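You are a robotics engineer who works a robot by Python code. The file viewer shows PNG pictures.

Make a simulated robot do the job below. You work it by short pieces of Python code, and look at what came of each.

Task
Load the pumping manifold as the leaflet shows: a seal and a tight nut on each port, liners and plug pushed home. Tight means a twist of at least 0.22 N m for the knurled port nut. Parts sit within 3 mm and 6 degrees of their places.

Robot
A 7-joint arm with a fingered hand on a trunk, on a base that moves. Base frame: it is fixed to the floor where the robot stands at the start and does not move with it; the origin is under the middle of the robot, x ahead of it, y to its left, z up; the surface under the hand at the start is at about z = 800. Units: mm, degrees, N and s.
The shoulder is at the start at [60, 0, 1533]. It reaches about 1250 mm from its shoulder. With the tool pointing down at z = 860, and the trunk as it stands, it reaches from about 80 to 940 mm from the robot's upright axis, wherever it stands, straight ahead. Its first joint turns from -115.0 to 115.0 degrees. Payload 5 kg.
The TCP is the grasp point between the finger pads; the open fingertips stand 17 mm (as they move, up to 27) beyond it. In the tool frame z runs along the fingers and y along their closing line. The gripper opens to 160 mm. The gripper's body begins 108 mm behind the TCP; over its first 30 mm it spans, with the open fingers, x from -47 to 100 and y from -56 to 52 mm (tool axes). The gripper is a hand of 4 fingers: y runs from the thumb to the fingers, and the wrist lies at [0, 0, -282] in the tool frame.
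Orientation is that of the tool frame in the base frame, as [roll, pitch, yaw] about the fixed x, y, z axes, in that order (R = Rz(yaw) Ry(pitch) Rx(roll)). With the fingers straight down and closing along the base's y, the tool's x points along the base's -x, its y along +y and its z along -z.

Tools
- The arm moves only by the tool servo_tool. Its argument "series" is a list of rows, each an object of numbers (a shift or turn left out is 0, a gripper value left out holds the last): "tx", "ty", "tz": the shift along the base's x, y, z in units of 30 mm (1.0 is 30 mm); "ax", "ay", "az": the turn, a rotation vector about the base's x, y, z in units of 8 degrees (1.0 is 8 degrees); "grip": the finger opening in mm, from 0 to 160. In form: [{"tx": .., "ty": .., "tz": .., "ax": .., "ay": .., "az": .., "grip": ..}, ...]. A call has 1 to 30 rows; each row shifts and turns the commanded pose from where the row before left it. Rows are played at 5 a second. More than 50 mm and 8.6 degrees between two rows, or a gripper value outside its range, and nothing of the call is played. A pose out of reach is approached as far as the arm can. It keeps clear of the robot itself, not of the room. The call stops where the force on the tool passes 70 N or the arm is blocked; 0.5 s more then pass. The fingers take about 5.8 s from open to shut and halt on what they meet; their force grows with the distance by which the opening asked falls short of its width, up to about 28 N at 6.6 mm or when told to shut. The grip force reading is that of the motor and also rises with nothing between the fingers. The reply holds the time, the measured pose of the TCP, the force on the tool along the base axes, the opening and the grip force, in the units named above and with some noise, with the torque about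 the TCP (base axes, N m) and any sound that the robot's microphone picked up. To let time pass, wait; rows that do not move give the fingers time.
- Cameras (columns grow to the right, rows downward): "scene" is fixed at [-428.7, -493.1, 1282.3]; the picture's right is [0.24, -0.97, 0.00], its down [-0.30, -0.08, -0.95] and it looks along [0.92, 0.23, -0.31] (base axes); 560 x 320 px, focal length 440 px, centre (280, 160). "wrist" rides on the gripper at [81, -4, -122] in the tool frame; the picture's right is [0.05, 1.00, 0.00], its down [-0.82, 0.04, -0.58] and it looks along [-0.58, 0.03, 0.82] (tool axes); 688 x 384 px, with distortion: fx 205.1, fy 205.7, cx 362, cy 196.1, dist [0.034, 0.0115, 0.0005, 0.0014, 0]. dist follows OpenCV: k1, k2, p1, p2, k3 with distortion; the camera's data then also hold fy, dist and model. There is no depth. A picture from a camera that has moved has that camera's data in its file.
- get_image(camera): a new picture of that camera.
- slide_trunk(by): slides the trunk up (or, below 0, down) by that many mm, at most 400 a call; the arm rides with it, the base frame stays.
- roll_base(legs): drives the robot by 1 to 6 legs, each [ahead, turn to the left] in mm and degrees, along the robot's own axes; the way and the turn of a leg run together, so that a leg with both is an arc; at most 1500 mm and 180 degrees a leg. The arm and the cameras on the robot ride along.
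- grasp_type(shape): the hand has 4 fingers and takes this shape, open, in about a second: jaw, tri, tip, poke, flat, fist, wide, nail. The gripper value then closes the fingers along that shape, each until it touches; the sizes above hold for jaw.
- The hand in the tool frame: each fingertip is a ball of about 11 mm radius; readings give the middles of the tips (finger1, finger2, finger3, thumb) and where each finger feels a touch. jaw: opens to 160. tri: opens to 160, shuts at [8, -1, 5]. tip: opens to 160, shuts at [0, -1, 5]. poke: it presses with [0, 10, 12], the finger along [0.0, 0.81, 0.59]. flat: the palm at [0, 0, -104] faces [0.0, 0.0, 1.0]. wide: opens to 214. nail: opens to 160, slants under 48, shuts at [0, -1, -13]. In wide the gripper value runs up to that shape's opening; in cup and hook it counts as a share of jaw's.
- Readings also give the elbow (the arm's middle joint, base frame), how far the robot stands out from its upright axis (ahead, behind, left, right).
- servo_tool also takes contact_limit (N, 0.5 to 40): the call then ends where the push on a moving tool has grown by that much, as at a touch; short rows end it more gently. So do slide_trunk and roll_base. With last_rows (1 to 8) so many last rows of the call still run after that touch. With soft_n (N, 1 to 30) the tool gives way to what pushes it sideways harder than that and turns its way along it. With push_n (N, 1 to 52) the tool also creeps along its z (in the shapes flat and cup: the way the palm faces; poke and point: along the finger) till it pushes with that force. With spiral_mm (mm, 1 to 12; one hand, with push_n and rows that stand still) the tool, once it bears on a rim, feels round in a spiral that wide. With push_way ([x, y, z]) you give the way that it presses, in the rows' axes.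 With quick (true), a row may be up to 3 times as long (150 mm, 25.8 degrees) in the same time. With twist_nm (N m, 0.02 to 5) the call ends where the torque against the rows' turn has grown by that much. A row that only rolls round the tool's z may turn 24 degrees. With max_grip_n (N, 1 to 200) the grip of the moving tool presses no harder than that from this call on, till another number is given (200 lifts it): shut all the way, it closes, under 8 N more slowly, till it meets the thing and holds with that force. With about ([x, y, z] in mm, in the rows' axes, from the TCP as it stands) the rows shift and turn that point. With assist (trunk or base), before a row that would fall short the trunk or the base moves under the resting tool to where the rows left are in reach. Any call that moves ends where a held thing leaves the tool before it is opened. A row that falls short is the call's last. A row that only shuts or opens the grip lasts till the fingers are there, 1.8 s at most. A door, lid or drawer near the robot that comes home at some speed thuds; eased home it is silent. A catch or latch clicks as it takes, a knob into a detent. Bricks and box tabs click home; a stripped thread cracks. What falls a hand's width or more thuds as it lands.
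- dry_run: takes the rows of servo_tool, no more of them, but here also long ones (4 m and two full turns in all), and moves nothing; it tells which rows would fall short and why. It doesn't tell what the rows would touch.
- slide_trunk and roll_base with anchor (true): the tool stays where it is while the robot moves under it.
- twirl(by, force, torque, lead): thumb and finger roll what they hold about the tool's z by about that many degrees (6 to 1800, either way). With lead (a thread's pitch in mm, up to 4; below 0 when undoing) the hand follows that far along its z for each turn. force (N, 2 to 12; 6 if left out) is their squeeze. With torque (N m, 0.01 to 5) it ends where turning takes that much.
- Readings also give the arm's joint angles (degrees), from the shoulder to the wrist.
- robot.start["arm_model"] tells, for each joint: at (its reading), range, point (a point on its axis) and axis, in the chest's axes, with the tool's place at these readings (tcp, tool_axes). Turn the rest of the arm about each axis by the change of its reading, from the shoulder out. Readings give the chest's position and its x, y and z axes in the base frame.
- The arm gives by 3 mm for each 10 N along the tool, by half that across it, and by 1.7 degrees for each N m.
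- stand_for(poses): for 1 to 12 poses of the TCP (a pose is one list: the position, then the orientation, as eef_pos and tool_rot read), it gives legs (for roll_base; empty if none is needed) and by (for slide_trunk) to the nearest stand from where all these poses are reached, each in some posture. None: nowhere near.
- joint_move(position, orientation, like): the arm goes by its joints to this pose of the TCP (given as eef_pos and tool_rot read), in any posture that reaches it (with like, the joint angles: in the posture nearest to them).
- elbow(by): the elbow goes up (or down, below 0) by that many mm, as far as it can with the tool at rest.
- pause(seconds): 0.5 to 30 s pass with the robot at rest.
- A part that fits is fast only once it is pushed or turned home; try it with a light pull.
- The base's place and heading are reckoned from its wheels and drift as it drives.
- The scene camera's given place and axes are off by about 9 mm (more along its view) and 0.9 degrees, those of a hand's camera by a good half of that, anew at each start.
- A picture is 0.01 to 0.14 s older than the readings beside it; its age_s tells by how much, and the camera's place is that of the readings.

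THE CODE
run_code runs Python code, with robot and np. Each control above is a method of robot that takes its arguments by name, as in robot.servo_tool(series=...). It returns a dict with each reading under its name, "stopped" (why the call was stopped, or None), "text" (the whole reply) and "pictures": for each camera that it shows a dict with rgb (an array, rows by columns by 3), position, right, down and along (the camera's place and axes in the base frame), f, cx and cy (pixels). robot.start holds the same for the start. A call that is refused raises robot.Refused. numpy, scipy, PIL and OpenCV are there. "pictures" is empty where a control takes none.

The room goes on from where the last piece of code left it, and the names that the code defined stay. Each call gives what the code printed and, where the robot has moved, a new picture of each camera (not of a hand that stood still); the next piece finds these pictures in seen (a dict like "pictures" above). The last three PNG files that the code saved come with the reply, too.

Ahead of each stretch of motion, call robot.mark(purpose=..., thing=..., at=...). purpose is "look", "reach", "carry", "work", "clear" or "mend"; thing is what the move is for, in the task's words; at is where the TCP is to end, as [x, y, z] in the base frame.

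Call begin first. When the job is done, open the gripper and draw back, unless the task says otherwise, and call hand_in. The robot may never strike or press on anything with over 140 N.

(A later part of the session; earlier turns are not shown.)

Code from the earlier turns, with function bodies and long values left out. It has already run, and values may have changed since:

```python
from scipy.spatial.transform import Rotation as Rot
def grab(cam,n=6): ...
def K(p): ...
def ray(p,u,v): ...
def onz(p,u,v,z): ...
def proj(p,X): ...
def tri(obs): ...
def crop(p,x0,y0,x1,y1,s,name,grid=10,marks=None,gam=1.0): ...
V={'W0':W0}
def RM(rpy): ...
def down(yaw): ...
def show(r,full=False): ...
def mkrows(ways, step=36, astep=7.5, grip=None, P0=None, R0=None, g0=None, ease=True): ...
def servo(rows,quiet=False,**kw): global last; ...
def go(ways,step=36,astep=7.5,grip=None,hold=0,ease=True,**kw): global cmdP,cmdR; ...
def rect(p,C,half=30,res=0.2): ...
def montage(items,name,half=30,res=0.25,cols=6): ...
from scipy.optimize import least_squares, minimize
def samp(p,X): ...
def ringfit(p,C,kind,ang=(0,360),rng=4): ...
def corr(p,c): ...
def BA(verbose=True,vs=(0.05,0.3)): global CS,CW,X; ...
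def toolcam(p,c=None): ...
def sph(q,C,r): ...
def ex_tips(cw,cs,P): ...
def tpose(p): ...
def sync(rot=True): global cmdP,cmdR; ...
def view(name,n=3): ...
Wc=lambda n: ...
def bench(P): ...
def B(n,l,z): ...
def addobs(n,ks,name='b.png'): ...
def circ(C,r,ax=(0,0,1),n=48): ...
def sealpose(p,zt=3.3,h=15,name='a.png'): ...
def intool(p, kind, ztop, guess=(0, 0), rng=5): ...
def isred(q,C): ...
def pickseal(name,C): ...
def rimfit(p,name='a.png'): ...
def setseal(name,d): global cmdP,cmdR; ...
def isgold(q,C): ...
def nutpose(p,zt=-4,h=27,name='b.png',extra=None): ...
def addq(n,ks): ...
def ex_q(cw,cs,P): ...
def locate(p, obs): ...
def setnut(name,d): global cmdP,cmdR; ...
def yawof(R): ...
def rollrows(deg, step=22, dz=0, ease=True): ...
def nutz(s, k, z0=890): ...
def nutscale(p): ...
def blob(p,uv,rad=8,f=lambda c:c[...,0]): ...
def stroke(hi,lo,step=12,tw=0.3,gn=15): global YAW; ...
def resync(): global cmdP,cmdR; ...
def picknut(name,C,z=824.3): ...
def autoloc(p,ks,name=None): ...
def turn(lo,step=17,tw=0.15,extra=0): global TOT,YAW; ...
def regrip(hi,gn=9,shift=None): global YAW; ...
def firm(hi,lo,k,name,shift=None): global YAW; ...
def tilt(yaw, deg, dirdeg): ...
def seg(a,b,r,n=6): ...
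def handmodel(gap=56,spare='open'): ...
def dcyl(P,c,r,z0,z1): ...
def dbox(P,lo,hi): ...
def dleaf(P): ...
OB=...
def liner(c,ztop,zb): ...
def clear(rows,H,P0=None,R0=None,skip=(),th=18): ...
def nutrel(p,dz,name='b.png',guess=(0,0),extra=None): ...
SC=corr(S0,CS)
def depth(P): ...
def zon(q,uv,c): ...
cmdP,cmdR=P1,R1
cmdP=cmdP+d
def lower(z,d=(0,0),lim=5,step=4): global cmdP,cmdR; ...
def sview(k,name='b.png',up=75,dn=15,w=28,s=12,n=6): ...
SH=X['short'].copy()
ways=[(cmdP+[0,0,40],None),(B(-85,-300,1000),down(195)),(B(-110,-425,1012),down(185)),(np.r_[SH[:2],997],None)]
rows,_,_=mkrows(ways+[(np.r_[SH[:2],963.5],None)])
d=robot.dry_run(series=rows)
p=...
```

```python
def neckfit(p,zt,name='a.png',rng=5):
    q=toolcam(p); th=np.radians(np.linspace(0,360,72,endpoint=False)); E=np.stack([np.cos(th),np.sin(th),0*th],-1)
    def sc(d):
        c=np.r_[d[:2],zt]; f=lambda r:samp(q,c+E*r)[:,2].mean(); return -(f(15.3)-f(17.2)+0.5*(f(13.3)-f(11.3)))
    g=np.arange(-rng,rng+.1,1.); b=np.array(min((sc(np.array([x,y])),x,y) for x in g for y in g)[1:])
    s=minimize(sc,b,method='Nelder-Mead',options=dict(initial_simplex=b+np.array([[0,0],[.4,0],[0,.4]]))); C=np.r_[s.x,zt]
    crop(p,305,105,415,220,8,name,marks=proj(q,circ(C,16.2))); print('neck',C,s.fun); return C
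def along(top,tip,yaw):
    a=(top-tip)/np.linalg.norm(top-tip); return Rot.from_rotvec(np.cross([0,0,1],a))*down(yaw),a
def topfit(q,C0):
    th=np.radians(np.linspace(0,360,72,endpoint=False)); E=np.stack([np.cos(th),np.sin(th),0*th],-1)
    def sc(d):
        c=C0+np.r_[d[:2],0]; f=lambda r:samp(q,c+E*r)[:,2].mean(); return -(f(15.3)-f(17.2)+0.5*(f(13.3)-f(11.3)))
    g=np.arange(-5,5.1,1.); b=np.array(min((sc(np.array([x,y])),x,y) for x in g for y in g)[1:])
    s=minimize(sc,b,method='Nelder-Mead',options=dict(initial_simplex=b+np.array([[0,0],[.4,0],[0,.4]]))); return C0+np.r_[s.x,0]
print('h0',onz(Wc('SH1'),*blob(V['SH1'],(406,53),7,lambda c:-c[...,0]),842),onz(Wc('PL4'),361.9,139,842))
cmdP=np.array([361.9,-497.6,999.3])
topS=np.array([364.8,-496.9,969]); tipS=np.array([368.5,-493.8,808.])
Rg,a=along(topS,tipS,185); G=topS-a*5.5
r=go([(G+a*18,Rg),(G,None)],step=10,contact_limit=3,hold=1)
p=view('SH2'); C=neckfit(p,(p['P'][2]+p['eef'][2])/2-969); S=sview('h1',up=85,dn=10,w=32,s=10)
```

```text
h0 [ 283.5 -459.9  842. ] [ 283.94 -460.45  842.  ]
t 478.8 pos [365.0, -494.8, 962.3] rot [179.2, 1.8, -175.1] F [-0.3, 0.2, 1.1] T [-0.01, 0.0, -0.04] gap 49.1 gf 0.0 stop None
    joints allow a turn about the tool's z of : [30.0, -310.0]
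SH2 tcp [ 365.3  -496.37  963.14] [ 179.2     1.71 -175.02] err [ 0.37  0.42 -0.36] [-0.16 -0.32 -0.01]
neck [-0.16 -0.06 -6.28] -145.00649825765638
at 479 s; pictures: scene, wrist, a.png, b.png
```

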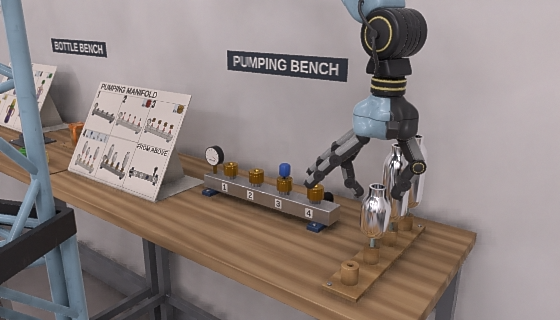

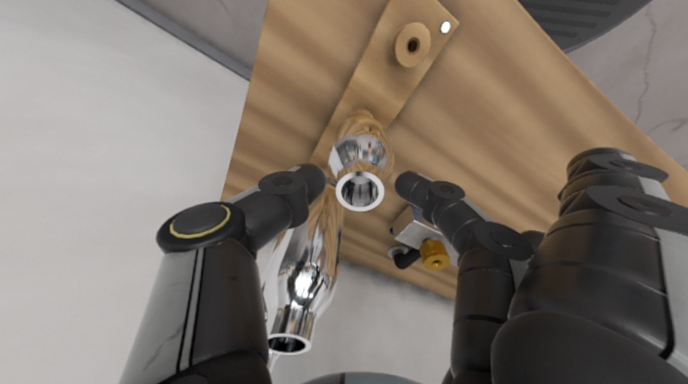

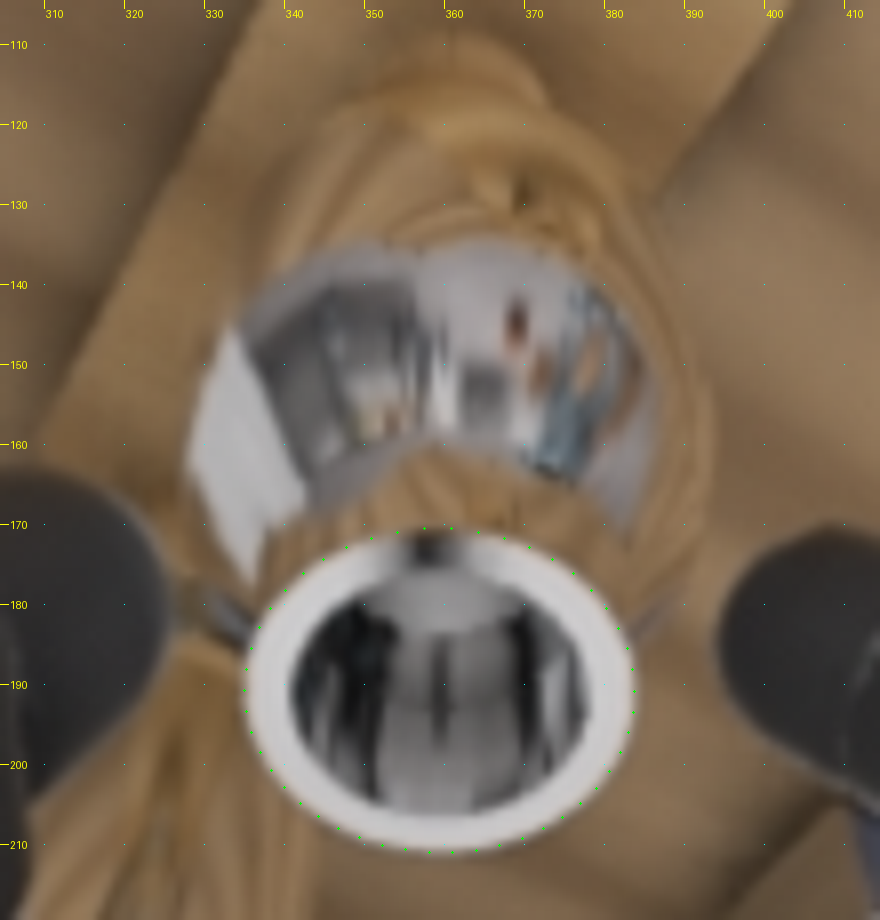

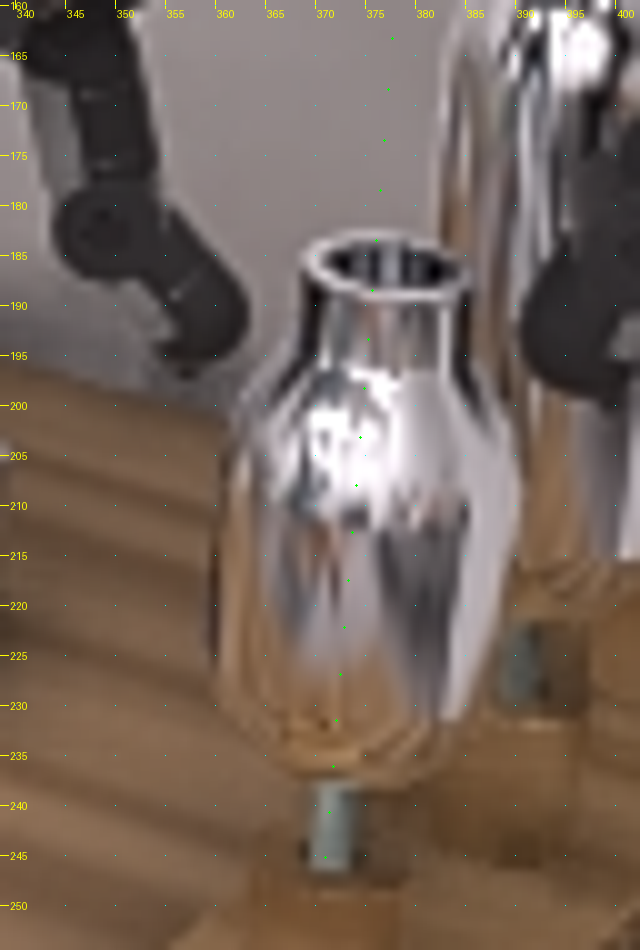

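```python
r=servo([dict(grip=24),dict(grip=24)],max_grip_n=12); print(r['fingertips'])
p=view('SH3'); C=neckfit(p,-6.2,'c.png')
def axisview(p,L,name='b.png',n=8,s=9):
    S=grab('scene',n); p['s']=S; Pm=(p['P']+p['eef'])/2; zs=np.r_[np.arange(0,L,10),L]; uv=proj(SC,Pm+p['R'].apply(np.outer(zs,[0,0,1])))
    u0,v0=uv[0].astype(int);u1,v1=uv[-1].astype(int); crop(S,u1-30,max(v0-12,0),u1+35,v1+15,s,name,grid=5,marks=uv)
    crop(S,u1-14,v1-34,u1+16,v1+12,20,'d.png',grid=2,marks=uv); print(uv[-6:]); return S
if 26<r['finger_gap']<35:
    robot.mark(purpose='carry',thing='short liner',at=[605,-188,1002])
    r=go([(cmdP+a*42,None),(cmdP+a*42+[0,0,22],down(185))],step=12,astep=1.5,hold=2)
    p=view('SH4'); C=neckfit(p,-6.2); S=axisview(p,155)
```

```text
t 480.4 pos [365.2, -494.9, 962.5] rot [179.2, 1.7, -174.9] F [0.1, -0.6, 0.8] T [0.04, 0.02, 0.02] gap 30.2 gf 11.5 stop None
    mean force : [0.04, -0.07, -0.16]
    touch : [None, [-1.7, 16.5, 6.3], None, [1.8, -15.8, 4.5]]
    joints allow a turn about the tool's z of : [30.0, -310.0]
[[30.3, 104.0, -1.5], [-0.6, 24.0, 5.4], [-30.6, 102.8, -0.5], [0.3, -25.4, 4.1]]
SH3 tcp [ 365.44 -496.48  963.37] [ 179.21    1.73 -175.02] err [ 0.51  0.31 -0.14] [-0.16 -0.34 -0.02]
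neck [-0.11  0.35 -6.2 ] -157.74240055889342
t 482.6 pos [365.1, -498.4, 1026.5] rot [-179.9, 0.2, -175.0] F [0.0, -0.5, -0.6] T [-0.02, 0.0, -0.02] gap 29.9 gf 12.2 stop None
    mean force : [0.0, -0.19, -0.79]
    touch : [None, [-1.7, 17.3, 6.0], None, [2.2, -16.0, 3.6]]
    joints allow a turn about the tool's z of : [30.0, -360.0]
SH4 tcp [ 363.76 -498.22 1025.8 ] [-179.89    0.14 -174.96] err [-0.2  -0.62 -1.69] [-0.1  -0.15  0.04]
neck [-0.1  0.4 -6.2] -157.84590674294583
[[376.13 211.42]
 [375.74 216.18]
 [375.35 220.91]
 [374.97 225.59]
 [374.58 230.25]
 [374.39 232.56]]
at 483 s; pictures: scene, wrist, a.png, b.png, d.png
```

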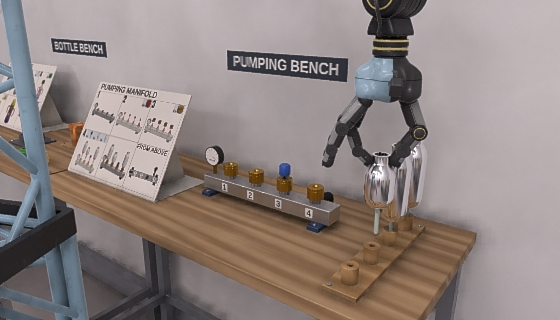

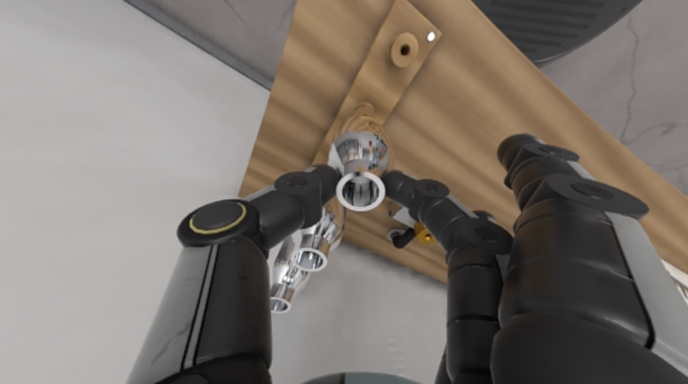

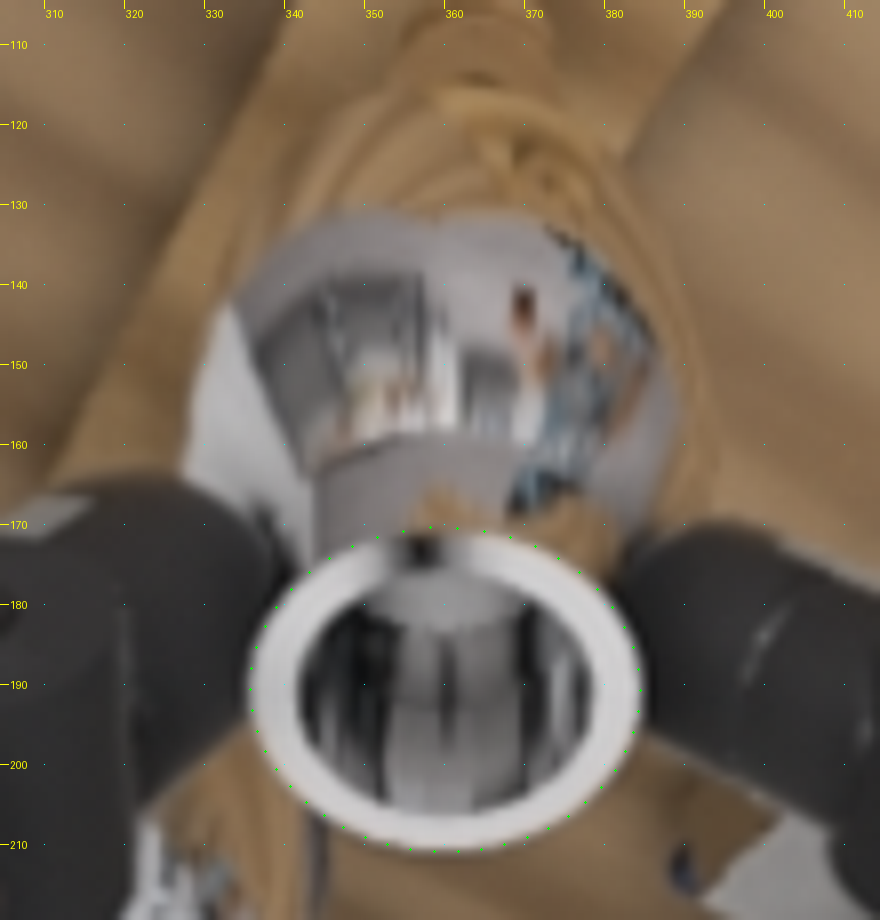

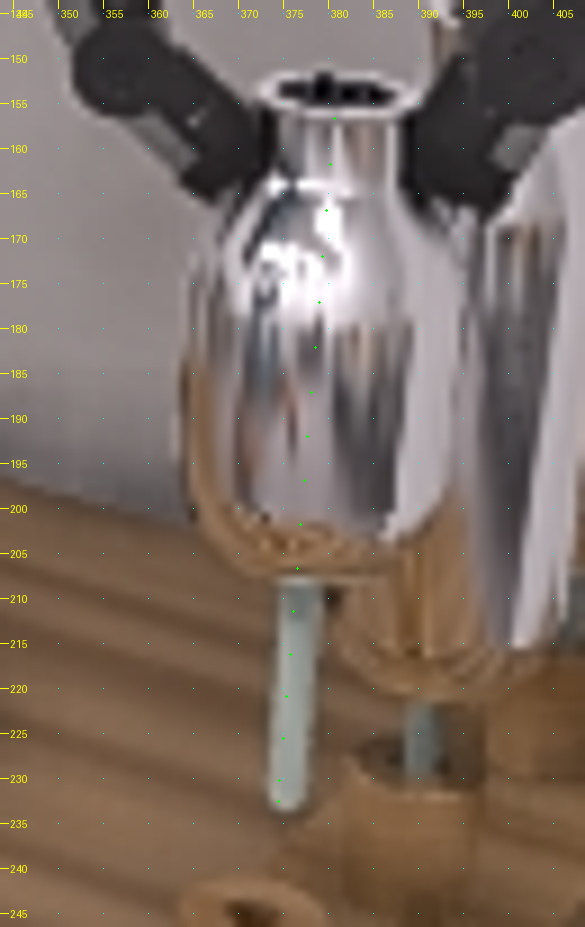

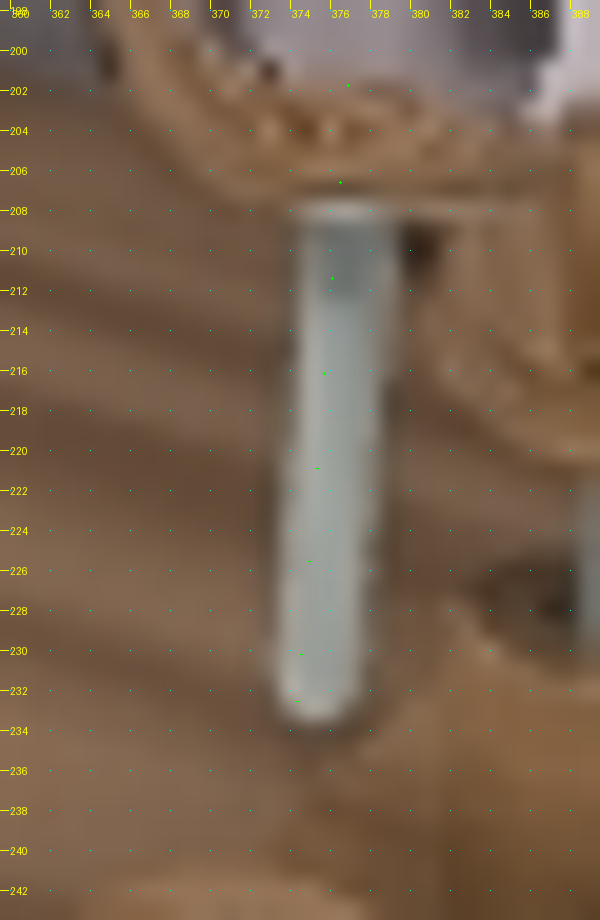

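```python
OB.pop('short')
def withliner(H,L):
    H['liner']=seg([0,0,50],[0,0,L-82],29,8); H['stem']=seg([0,0,L-55],[0,0,L-4],4,8); return H
Rt=down(286)*Rot.from_rotvec([-np.radians(0.5),0,0]); print(Rt.apply([0,-1.7,161]))
T=X['p2']-Rt.apply([0,-1.3,155.5]); T[2]=1049.5
ways=[(B(-110,-370,1062),down(205)),(B(-85,-130,1066),down(275)),(T+[-8,3,10],Rt),(T,None)]
rows,_,_=mkrows(ways,30); clear(rows,withliner(handmodel(32,'in'),155.5),th=25)
r=go(ways,step=30,hold=2); print(r['joint angles'])
p=view('SH5'); C=neckfit(p,-6.2); S=axisview(p,155); print(proj(SC,[X['m2'],X['m2']+[0,0,12],X['m2']+[0,0,52],X['m2']+[0,0,168]]))
```

```text
[   0.28    0.08 -161.01]
19 rows [(('stem', 'nut2'), (6.0, 18))]
t 486.9 pos [606.3, -186.7, 1049.6] rot [179.8, 0.3, -74.3] F [0.2, -0.3, -1.6] T [-0.04, 0.0, 0.03] gap 29.8 gf 12.4 stop None
    mean force : [-0.15, -0.16, -0.82]
    touch : [None, [-2.1, 17.5, 5.6], None, [2.5, -16.0, 3.7]]
    joints allow a turn about the tool's z of : [90.0, -360.0]
[-13.8, 66.9, -39.8, 111.6, 79.3, 36.9, 83.0]
SH5 tcp [ 606.73 -187.01 1049.31] [179.68   0.13 -74.32] err [ 1.14  0.77 -0.19] [ 0.18 -0.14 -0.32]
neck [-0.01  0.44 -6.2 ] -52.319056204751284
[[255.51 151.61]
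 [255.54 155.35]
 [255.56 159.06]
 [255.58 162.76]
 [255.61 166.43]
 [255.62 168.26]]
[[256.02 170.76]
 [255.98 166.39]
 [255.86 151.59]
 [255.47 106.77]]
at 487 s; pictures: scene, wrist, a.png, b.png, d.png
```

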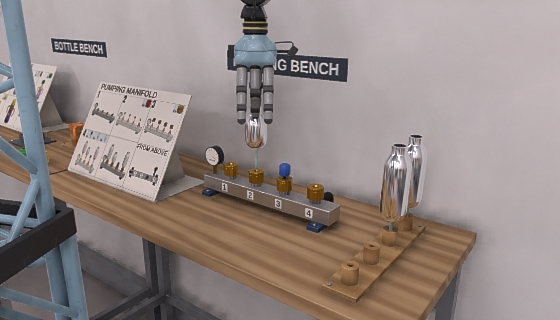

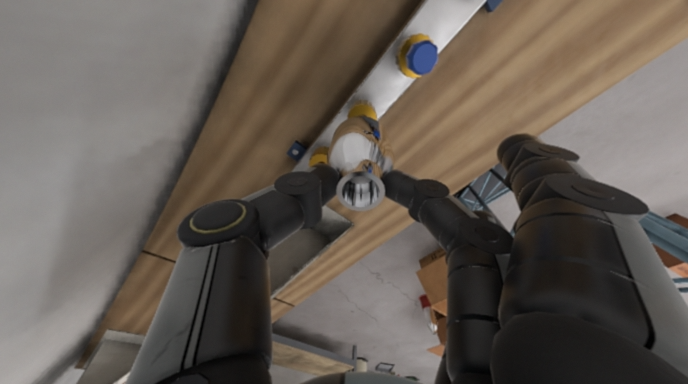

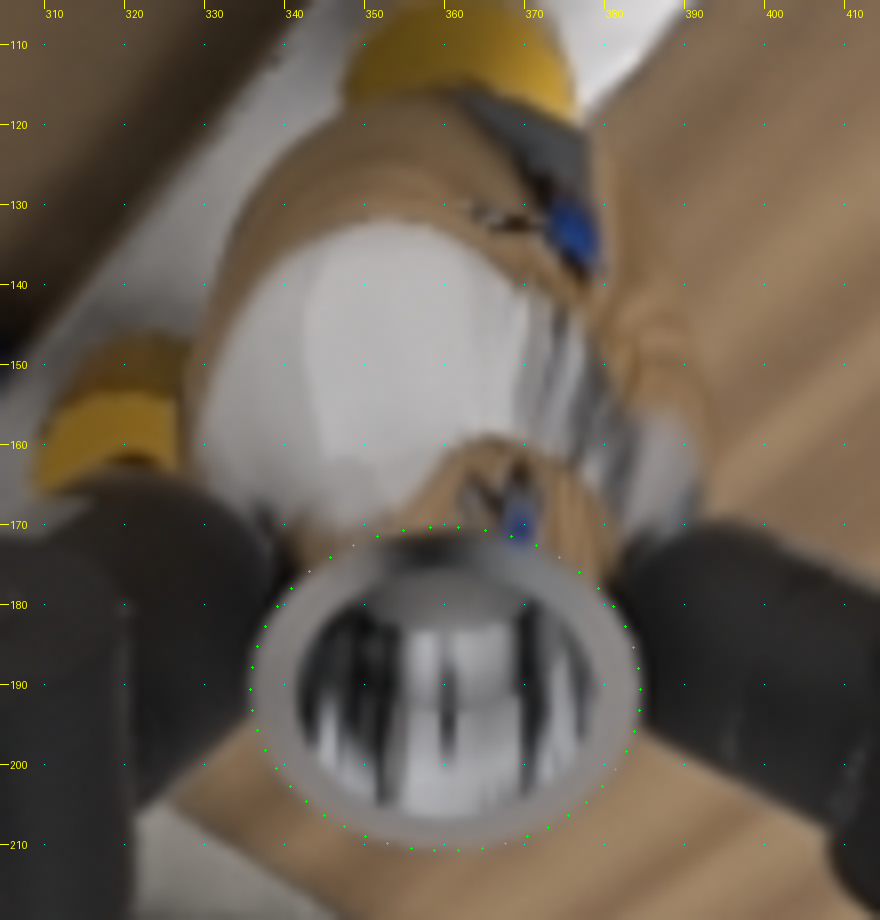

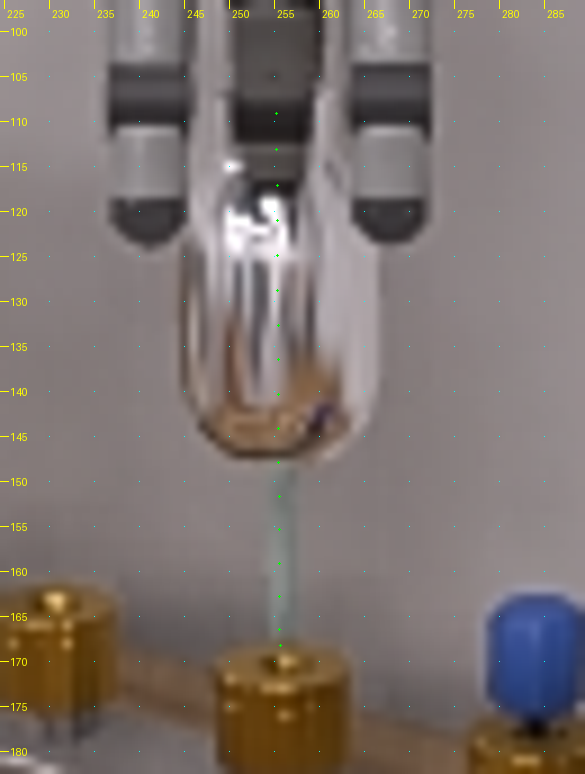

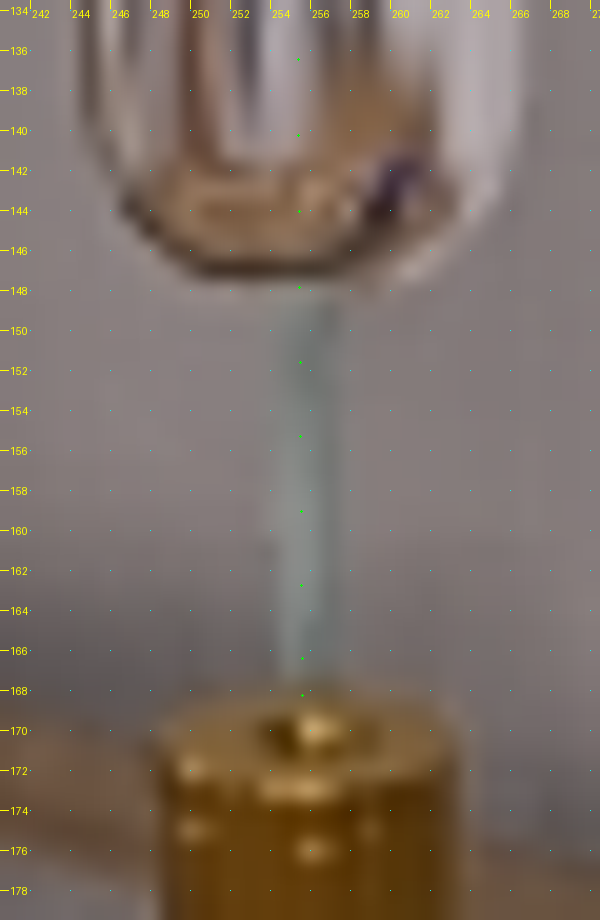

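```python
print(proj(toolcam(p),[[0,0,162],[0,1,162]]),(p['P']+p['eef'])/2+p['R'].apply([0,-1.3,155.5])-X['m2'])
r=lower(1030,cmdR.apply([0.2,1.7,0]),lim=3.5,step=3)
p=view('SH6'); C=neckfit(p,-6.2); S=sview('m2',up=70)
```

```text
[[361.32 120.97]
 [362.07 121.02]] [1.31 1.4  6.25]
t 488.8 pos [605.2, -188.5, 1029.2] rot [179.6, 0.1, -73.8] F [0.2, 0.3, -0.7] T [-0.02, -0.01, 0.01] gap 29.8 gf 12.3 stop None
    touch : [None, [-2.5, 16.8, 5.7], None, [1.4, -16.4, 3.6]]
    joints allow a turn about the tool's z of : [90.0, -360.0]
SH6 tcp [ 605.05 -189.13 1029.28] [179.67   0.04 -73.86] err [ 1.04 -0.69 -0.72] [ 0.08 -0.16  0.14]
neck [ 0.1   0.41 -6.2 ] -52.41210315770142
at 490 s; pictures: scene, wrist, a.png, b.png
```

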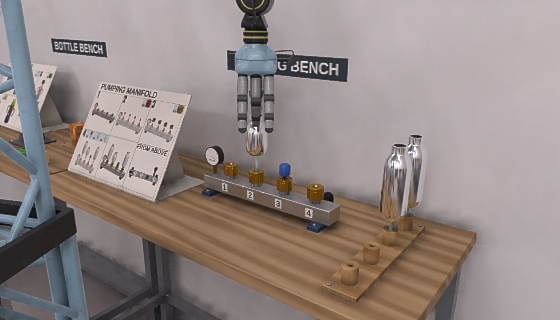

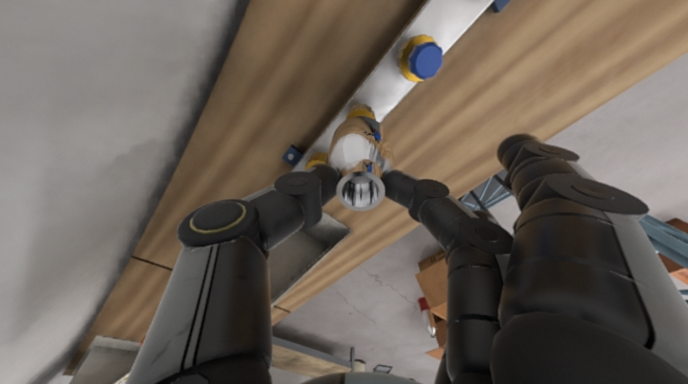

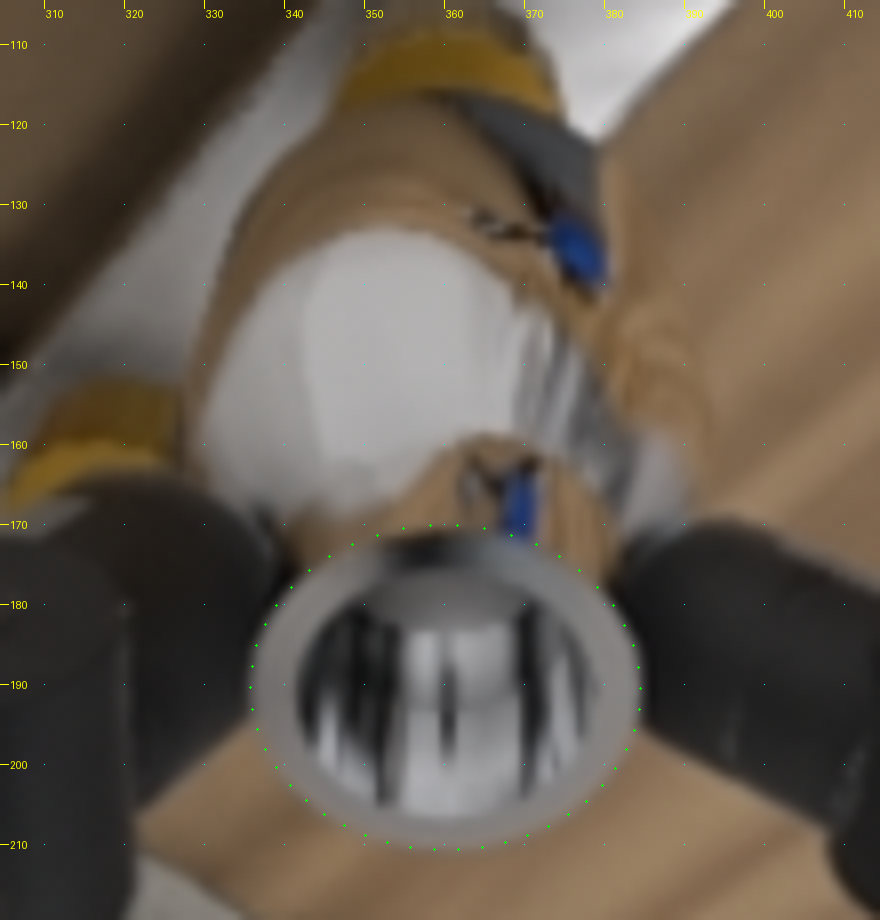

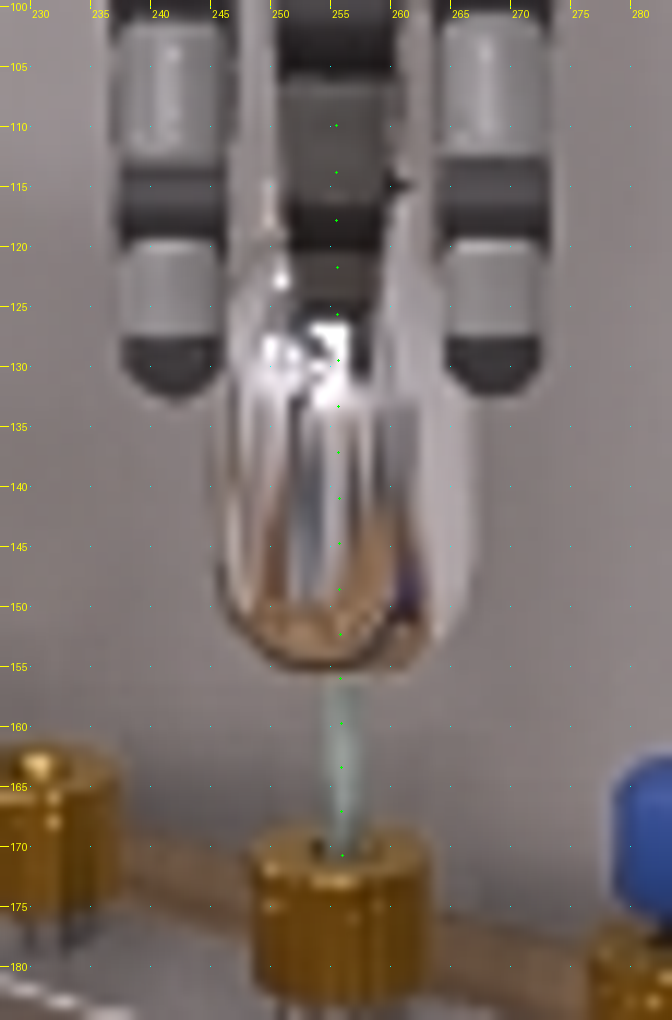

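```python
robot.mark(purpose='work',thing='short liner',at=[605,-188,1002])
r=lower(998,lim=5,step=4)
p=view('SH7'); C=neckfit(p,-6.2); S=sview('m2',up=70)
```

```text
t 492.0 pos [604.2, -187.3, 1002.6] rot [179.7, 0.1, -73.8] F [2.6, 0.4, 0.9] T [-0.01, -0.02, 0.04] gap 29.8 gf 12.0 stop stopped in row 8: the force on the tool changed by as much as was asked; the commanded pose now lies on the row's line, as far along as the tool got
    touch : [None, [-1.9, 16.6, 6.7], None, [1.7, -17.0, 3.4]]
    joints allow a turn about the tool's z of : [90.0, -360.0]
    heard : snap
    stopped in row 8 : the force on the tool changed by as much as was asked; the commanded pose now lies on the row's line, as far along as the tool got
SH7 tcp [ 605.31 -187.87 1003.86] [179.66   0.1  -73.72] err [1.3  0.56 1.26] [ 0.14 -0.13  0.28]
neck [ 0.23 -0.02 -6.2 ] -54.95648419100302
at 492 s; pictures: scene, wrist, a.png, b.png
```

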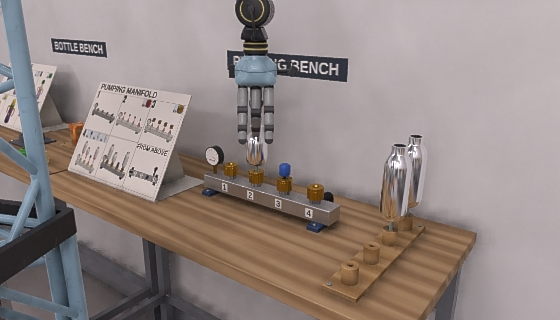

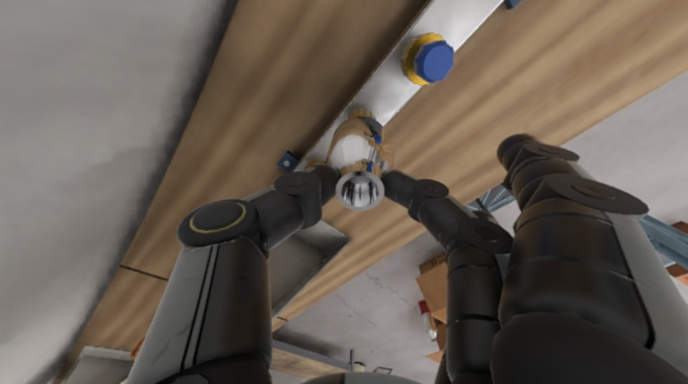

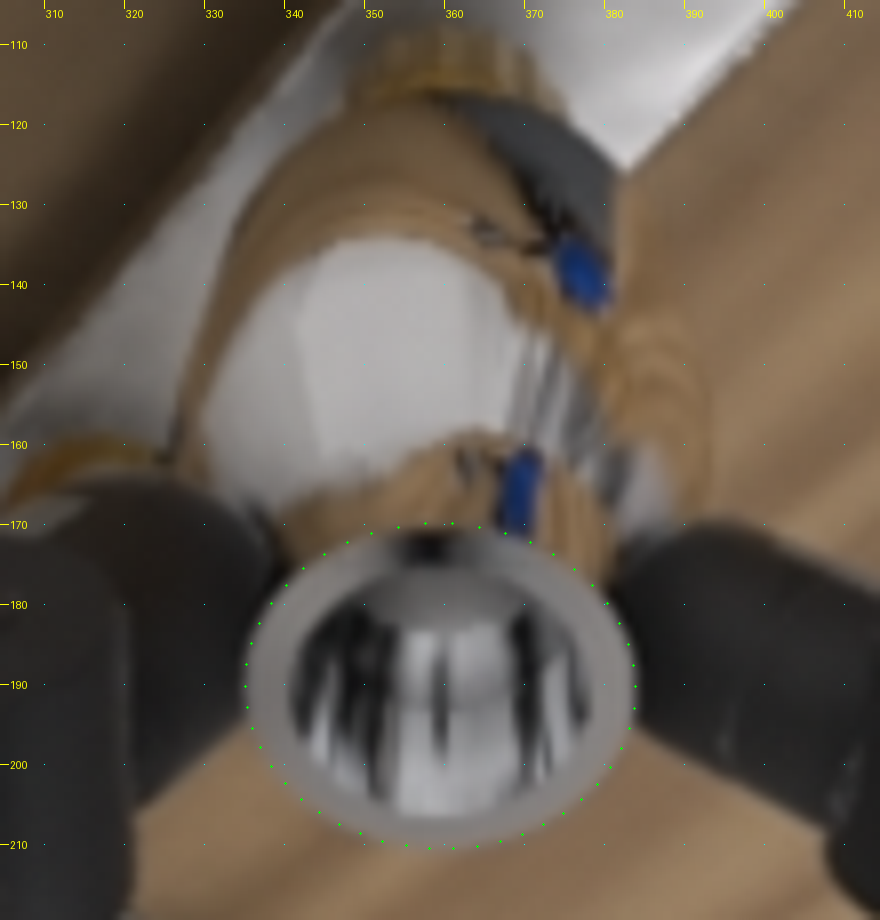

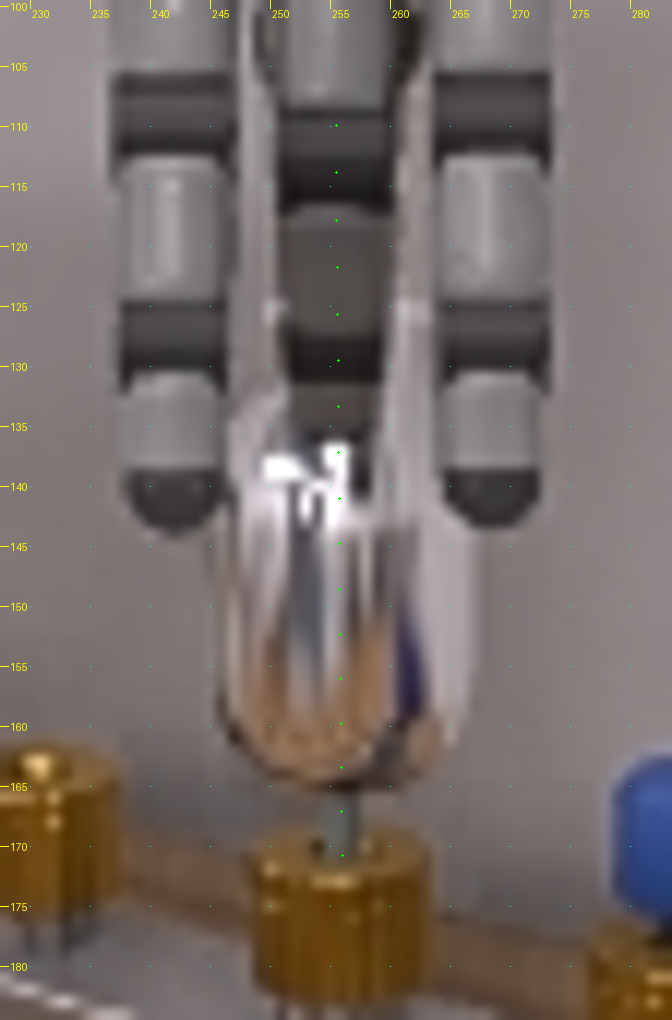

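```python
def presspull():
    r1=servo([dict(tz=-1.6/30),dict(tz=-1.6/30),dict(tz=0.),dict(tz=0.)])
    r2=servo([dict(tz=2.7/30),dict(tz=2.7/30),dict(tz=0.),dict(tz=0.)])
    return r1['mean force'][2]>4 and r2['mean force'][2]<-2.5
ok=presspull(); print(ok)
if ok:
    robot.mark(purpose='clear',thing='short liner',at=[605,-188,1040])
    r=servo([dict(grip=48)]); resync(); cmdP=cmdP+[-0.8,-0.3,1.2]
    OB['L2']=liner([0,-90],1009,903)
    T1=np.array([446.2,-533.3,1029.])
    ways=[(cmdP+[0,0,38],None),(B(-40,-250,1065),down(235)),(B(-25,-425,1072),down(195)),(np.r_[T1[:2],1056],None)]
    rows,_,_=mkrows(ways+[(np.r_[T1[:2],1023.5],None)]); clear(rows,handmodel(48),th=25); d=robot.dry_run(series=rows); print(d['text'][:200])
    if 'every row' in d['text']:
        robot.mark(purpose='reach',thing='tall liner',at=[446,-533,1024])
        r=go(ways,hold=2); print(r['joint angles'])
        p=view('T11'); q=corr(p,CW); C=topfit(q,T1); print(C); crop(p,290,90,430,220,7,'a.png',marks=np.r_[proj(q,circ(C,16.2))])
        S=sview('m2',up=60,w=40,s=10)
```

```text
t 492.8 pos [604.4, -186.8, 1002.0] rot [179.7, 0.1, -73.7] F [2.7, 0.1, 8.7] T [0.04, 0.01, 0.06] gap 29.9 gf 12.2 stop None
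    mean force : [2.18, 0.25, 8.27]
    touch : [None, [-2.3, 16.1, 5.8], None, [2.1, -16.9, 4.7]]
    joints allow a turn about the tool's z of : [90.0, -360.0]
t 493.7 pos [604.5, -187.7, 1002.6] rot [179.6, 0.2, -73.7] F [0.2, -0.6, -4.1] T [0.0, -0.02, 0.02] gap 29.6 gf 11.9 stop None
    mean force : [1.11, -0.29, -3.65]
    touch : [None, [-2.2, 16.5, 5.7], None, [3.4, -16.1, 3.7]]
    joints allow a turn about the tool's z of : [90.0, -360.0]
True
t 495.4 pos [605.1, -186.4, 1004.7] rot [179.6, 0.1, -73.8] F [0.6, 0.2, -0.8] T [0.0, -0.03, 0.0] gap 47.5 gf 0.0 stop None
    mean force : [-0.19, -0.05, -1.11]
    joints allow a turn about the tool's z of : [90.0, -360.0]
18 rows [(('thumb', 'L2'), (4.0, 0)), (('thumb', 'tall1'), (5.4, 17)), (('f2', 'tall1'), (5.6, 16)), (('f2', 'L2'), (7.3, 0))]
every row is in reach
fingertips at the last pose, as now bent (base frame): [[385.0, -421.0, 1036.0], [438.0, -500.0, 1017.0], [443.0, -404.0, 1038.0], [455.0, -568.0, 1019.0]]
t 499.4 pos [446.5, -533.3, 1055.2] rot [-180.0, 0.0, -165.2] F [0.6, -0.3, -0.6] T [-0.03, 0.02, 0.0] gap 47.5 gf 0.0 stop None
    mean force : [-0.04, -0.34, -0.15]
    joints allow a turn about the tool's z of : [20.0, -360.0]
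[17.2, 76.1, -51.5, 99.7, 79.9, 50.5, 146.9]
T11 tcp [ 446.86 -534.26 1055.06] [-179.91   -0.02 -165.37] err [ 0.66 -0.96 -0.94] [-0.09  0.   -0.37]
[ 446.39 -532.69 1029.  ]
at 499 s; pictures: scene, wrist, a.png, b.png
```

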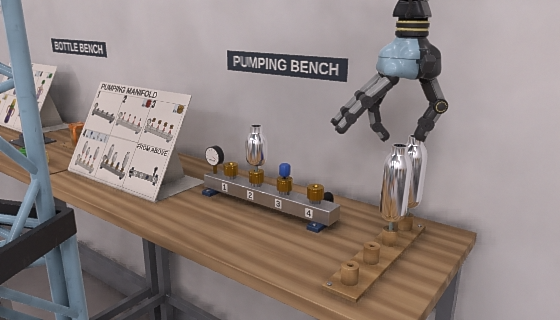

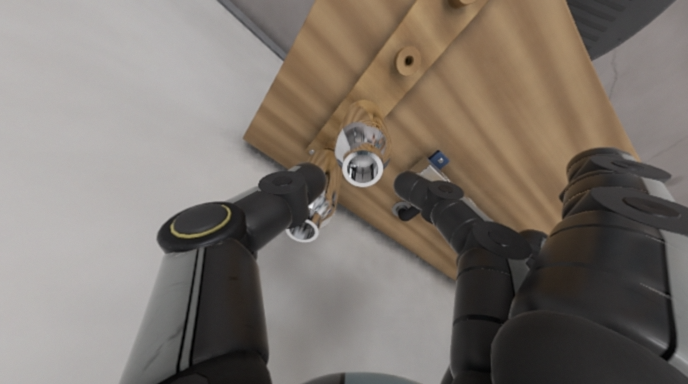

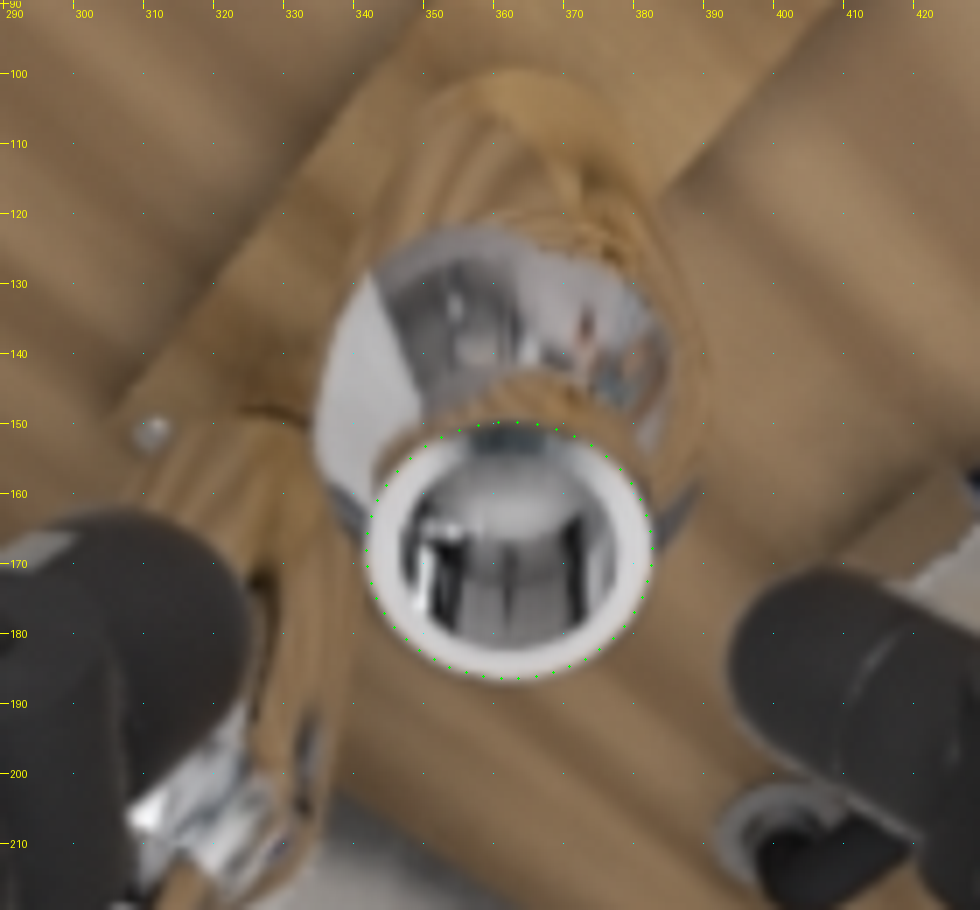

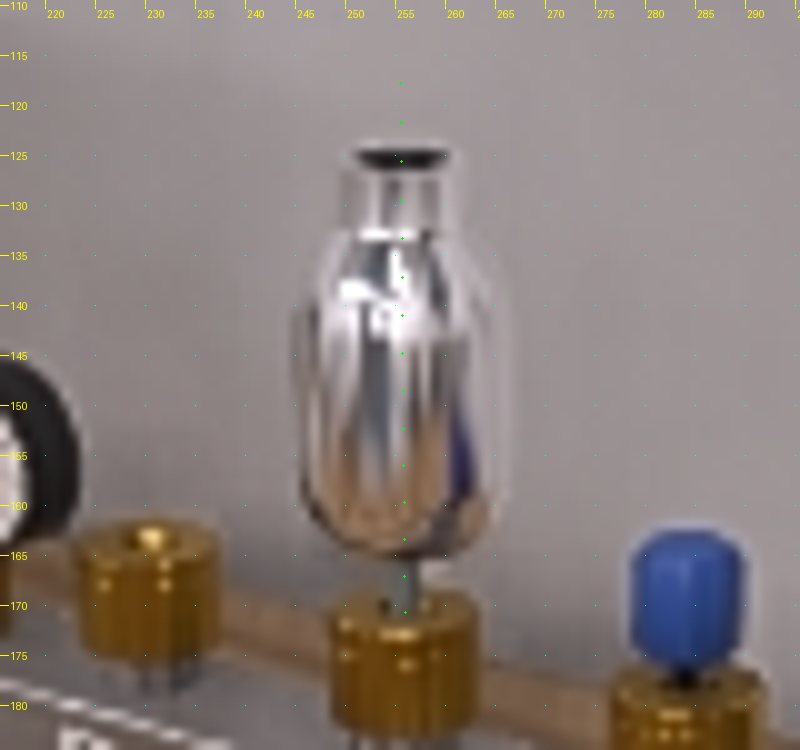

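```python
def takeliner(name,top,tip,yaw,thing,at):
    Rg,a=along(top,tip,yaw); G=top-a*5.7
    r=go([(G+a*16,Rg),(G,None)],step=10,contact_limit=3,hold=1)
    p=view(name+'2'); zt=(p['P'][2]+p['eef'][2])/2-top[2]; C=neckfit(p,zt)
    ring=samp(toolcam(p),circ(C,14.3)); grey=(ring[:,2]>0.8*ring[:,0]).mean(); print('grey',grey)
    if r['stopped'] or abs(C[0])>1.8 or abs(C[1])>2.2 or grey<0.9: return False
    r=servo([dict(grip=24),dict(grip=24)],max_grip_n=12)
    if not 26<r['finger_gap']<35: return False
    robot.mark(purpose='carry',thing=thing,at=at)
    r=go([(cmdP+a*42,None),(cmdP+a*42+[0,0,22],down(yaw))],step=12,astep=1.5,hold=2)
    p=view(name+'4'); C=neckfit(p,zt); axisview(p,215,s=8); return True
print(takeliner('T1',np.array([446.1,-532.9,1029.]),np.array([451.2,-530.7,808.]),195,'tall liner',[640,-105,1062]))
```

```text
t 501.3 pos [446.8, -533.2, 1024.0] rot [-180.0, 1.4, -165.3] F [0.1, -0.5, -1.5] T [0.0, -0.02, 0.01] gap 47.5 gf 0.1 stop None
    joints allow a turn about the tool's z of : [20.0, -360.0]
T12 tcp [ 448.14 -533.92 1022.78] [ 179.98    1.23 -165.27] err [ 1.91 -1.08 -0.53] [-0.23  0.14 -0.27]
neck [ 0.13  2.03 -5.61] -128.37067454650298
grey 1.0
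t 503.2 pos [446.7, -533.1, 1024.2] rot [179.9, 1.4, -165.3] F [0.1, 0.6, -0.4] T [0.09, -0.01, 0.0] gap 29.1 gf 12.1 stop None
    mean force : [-0.08, 0.2, 0.32]
    touch : [None, [1.0, 17.2, 11.2], None, [0.1, -15.9, 4.6]]
    joints allow a turn about the tool's z of : [20.0, -360.0]
t 505.4 pos [445.0, -533.5, 1088.0] rot [-180.0, 0.3, -165.4] F [0.0, 0.2, -0.5] T [0.01, 0.02, 0.02] gap 28.0 gf 12.0 stop None
    mean force : [0.02, -0.08, -1.46]
    touch : [None, [0.1, 16.8, 8.5], None, [1.2, -16.2, 4.9]]
    joints allow a turn about the tool's z of : [20.0, -360.0]
T14 tcp [ 446.01 -533.07 1087.87] [-179.96    0.13 -165.29] err [0.75 0.19 0.59] [-0.01 -0.13 -0.29]
neck [-0.64  0.04 -5.61] -144.74240529121943
[[394.65 196.37]
 [394.22 200.83]
 [393.79 205.26]
 [393.36 209.66]
 [392.93 214.03]
 [392.72 216.21]]
True
at 505 s; pictures: scene, wrist, a.png, b.png, d.png
```

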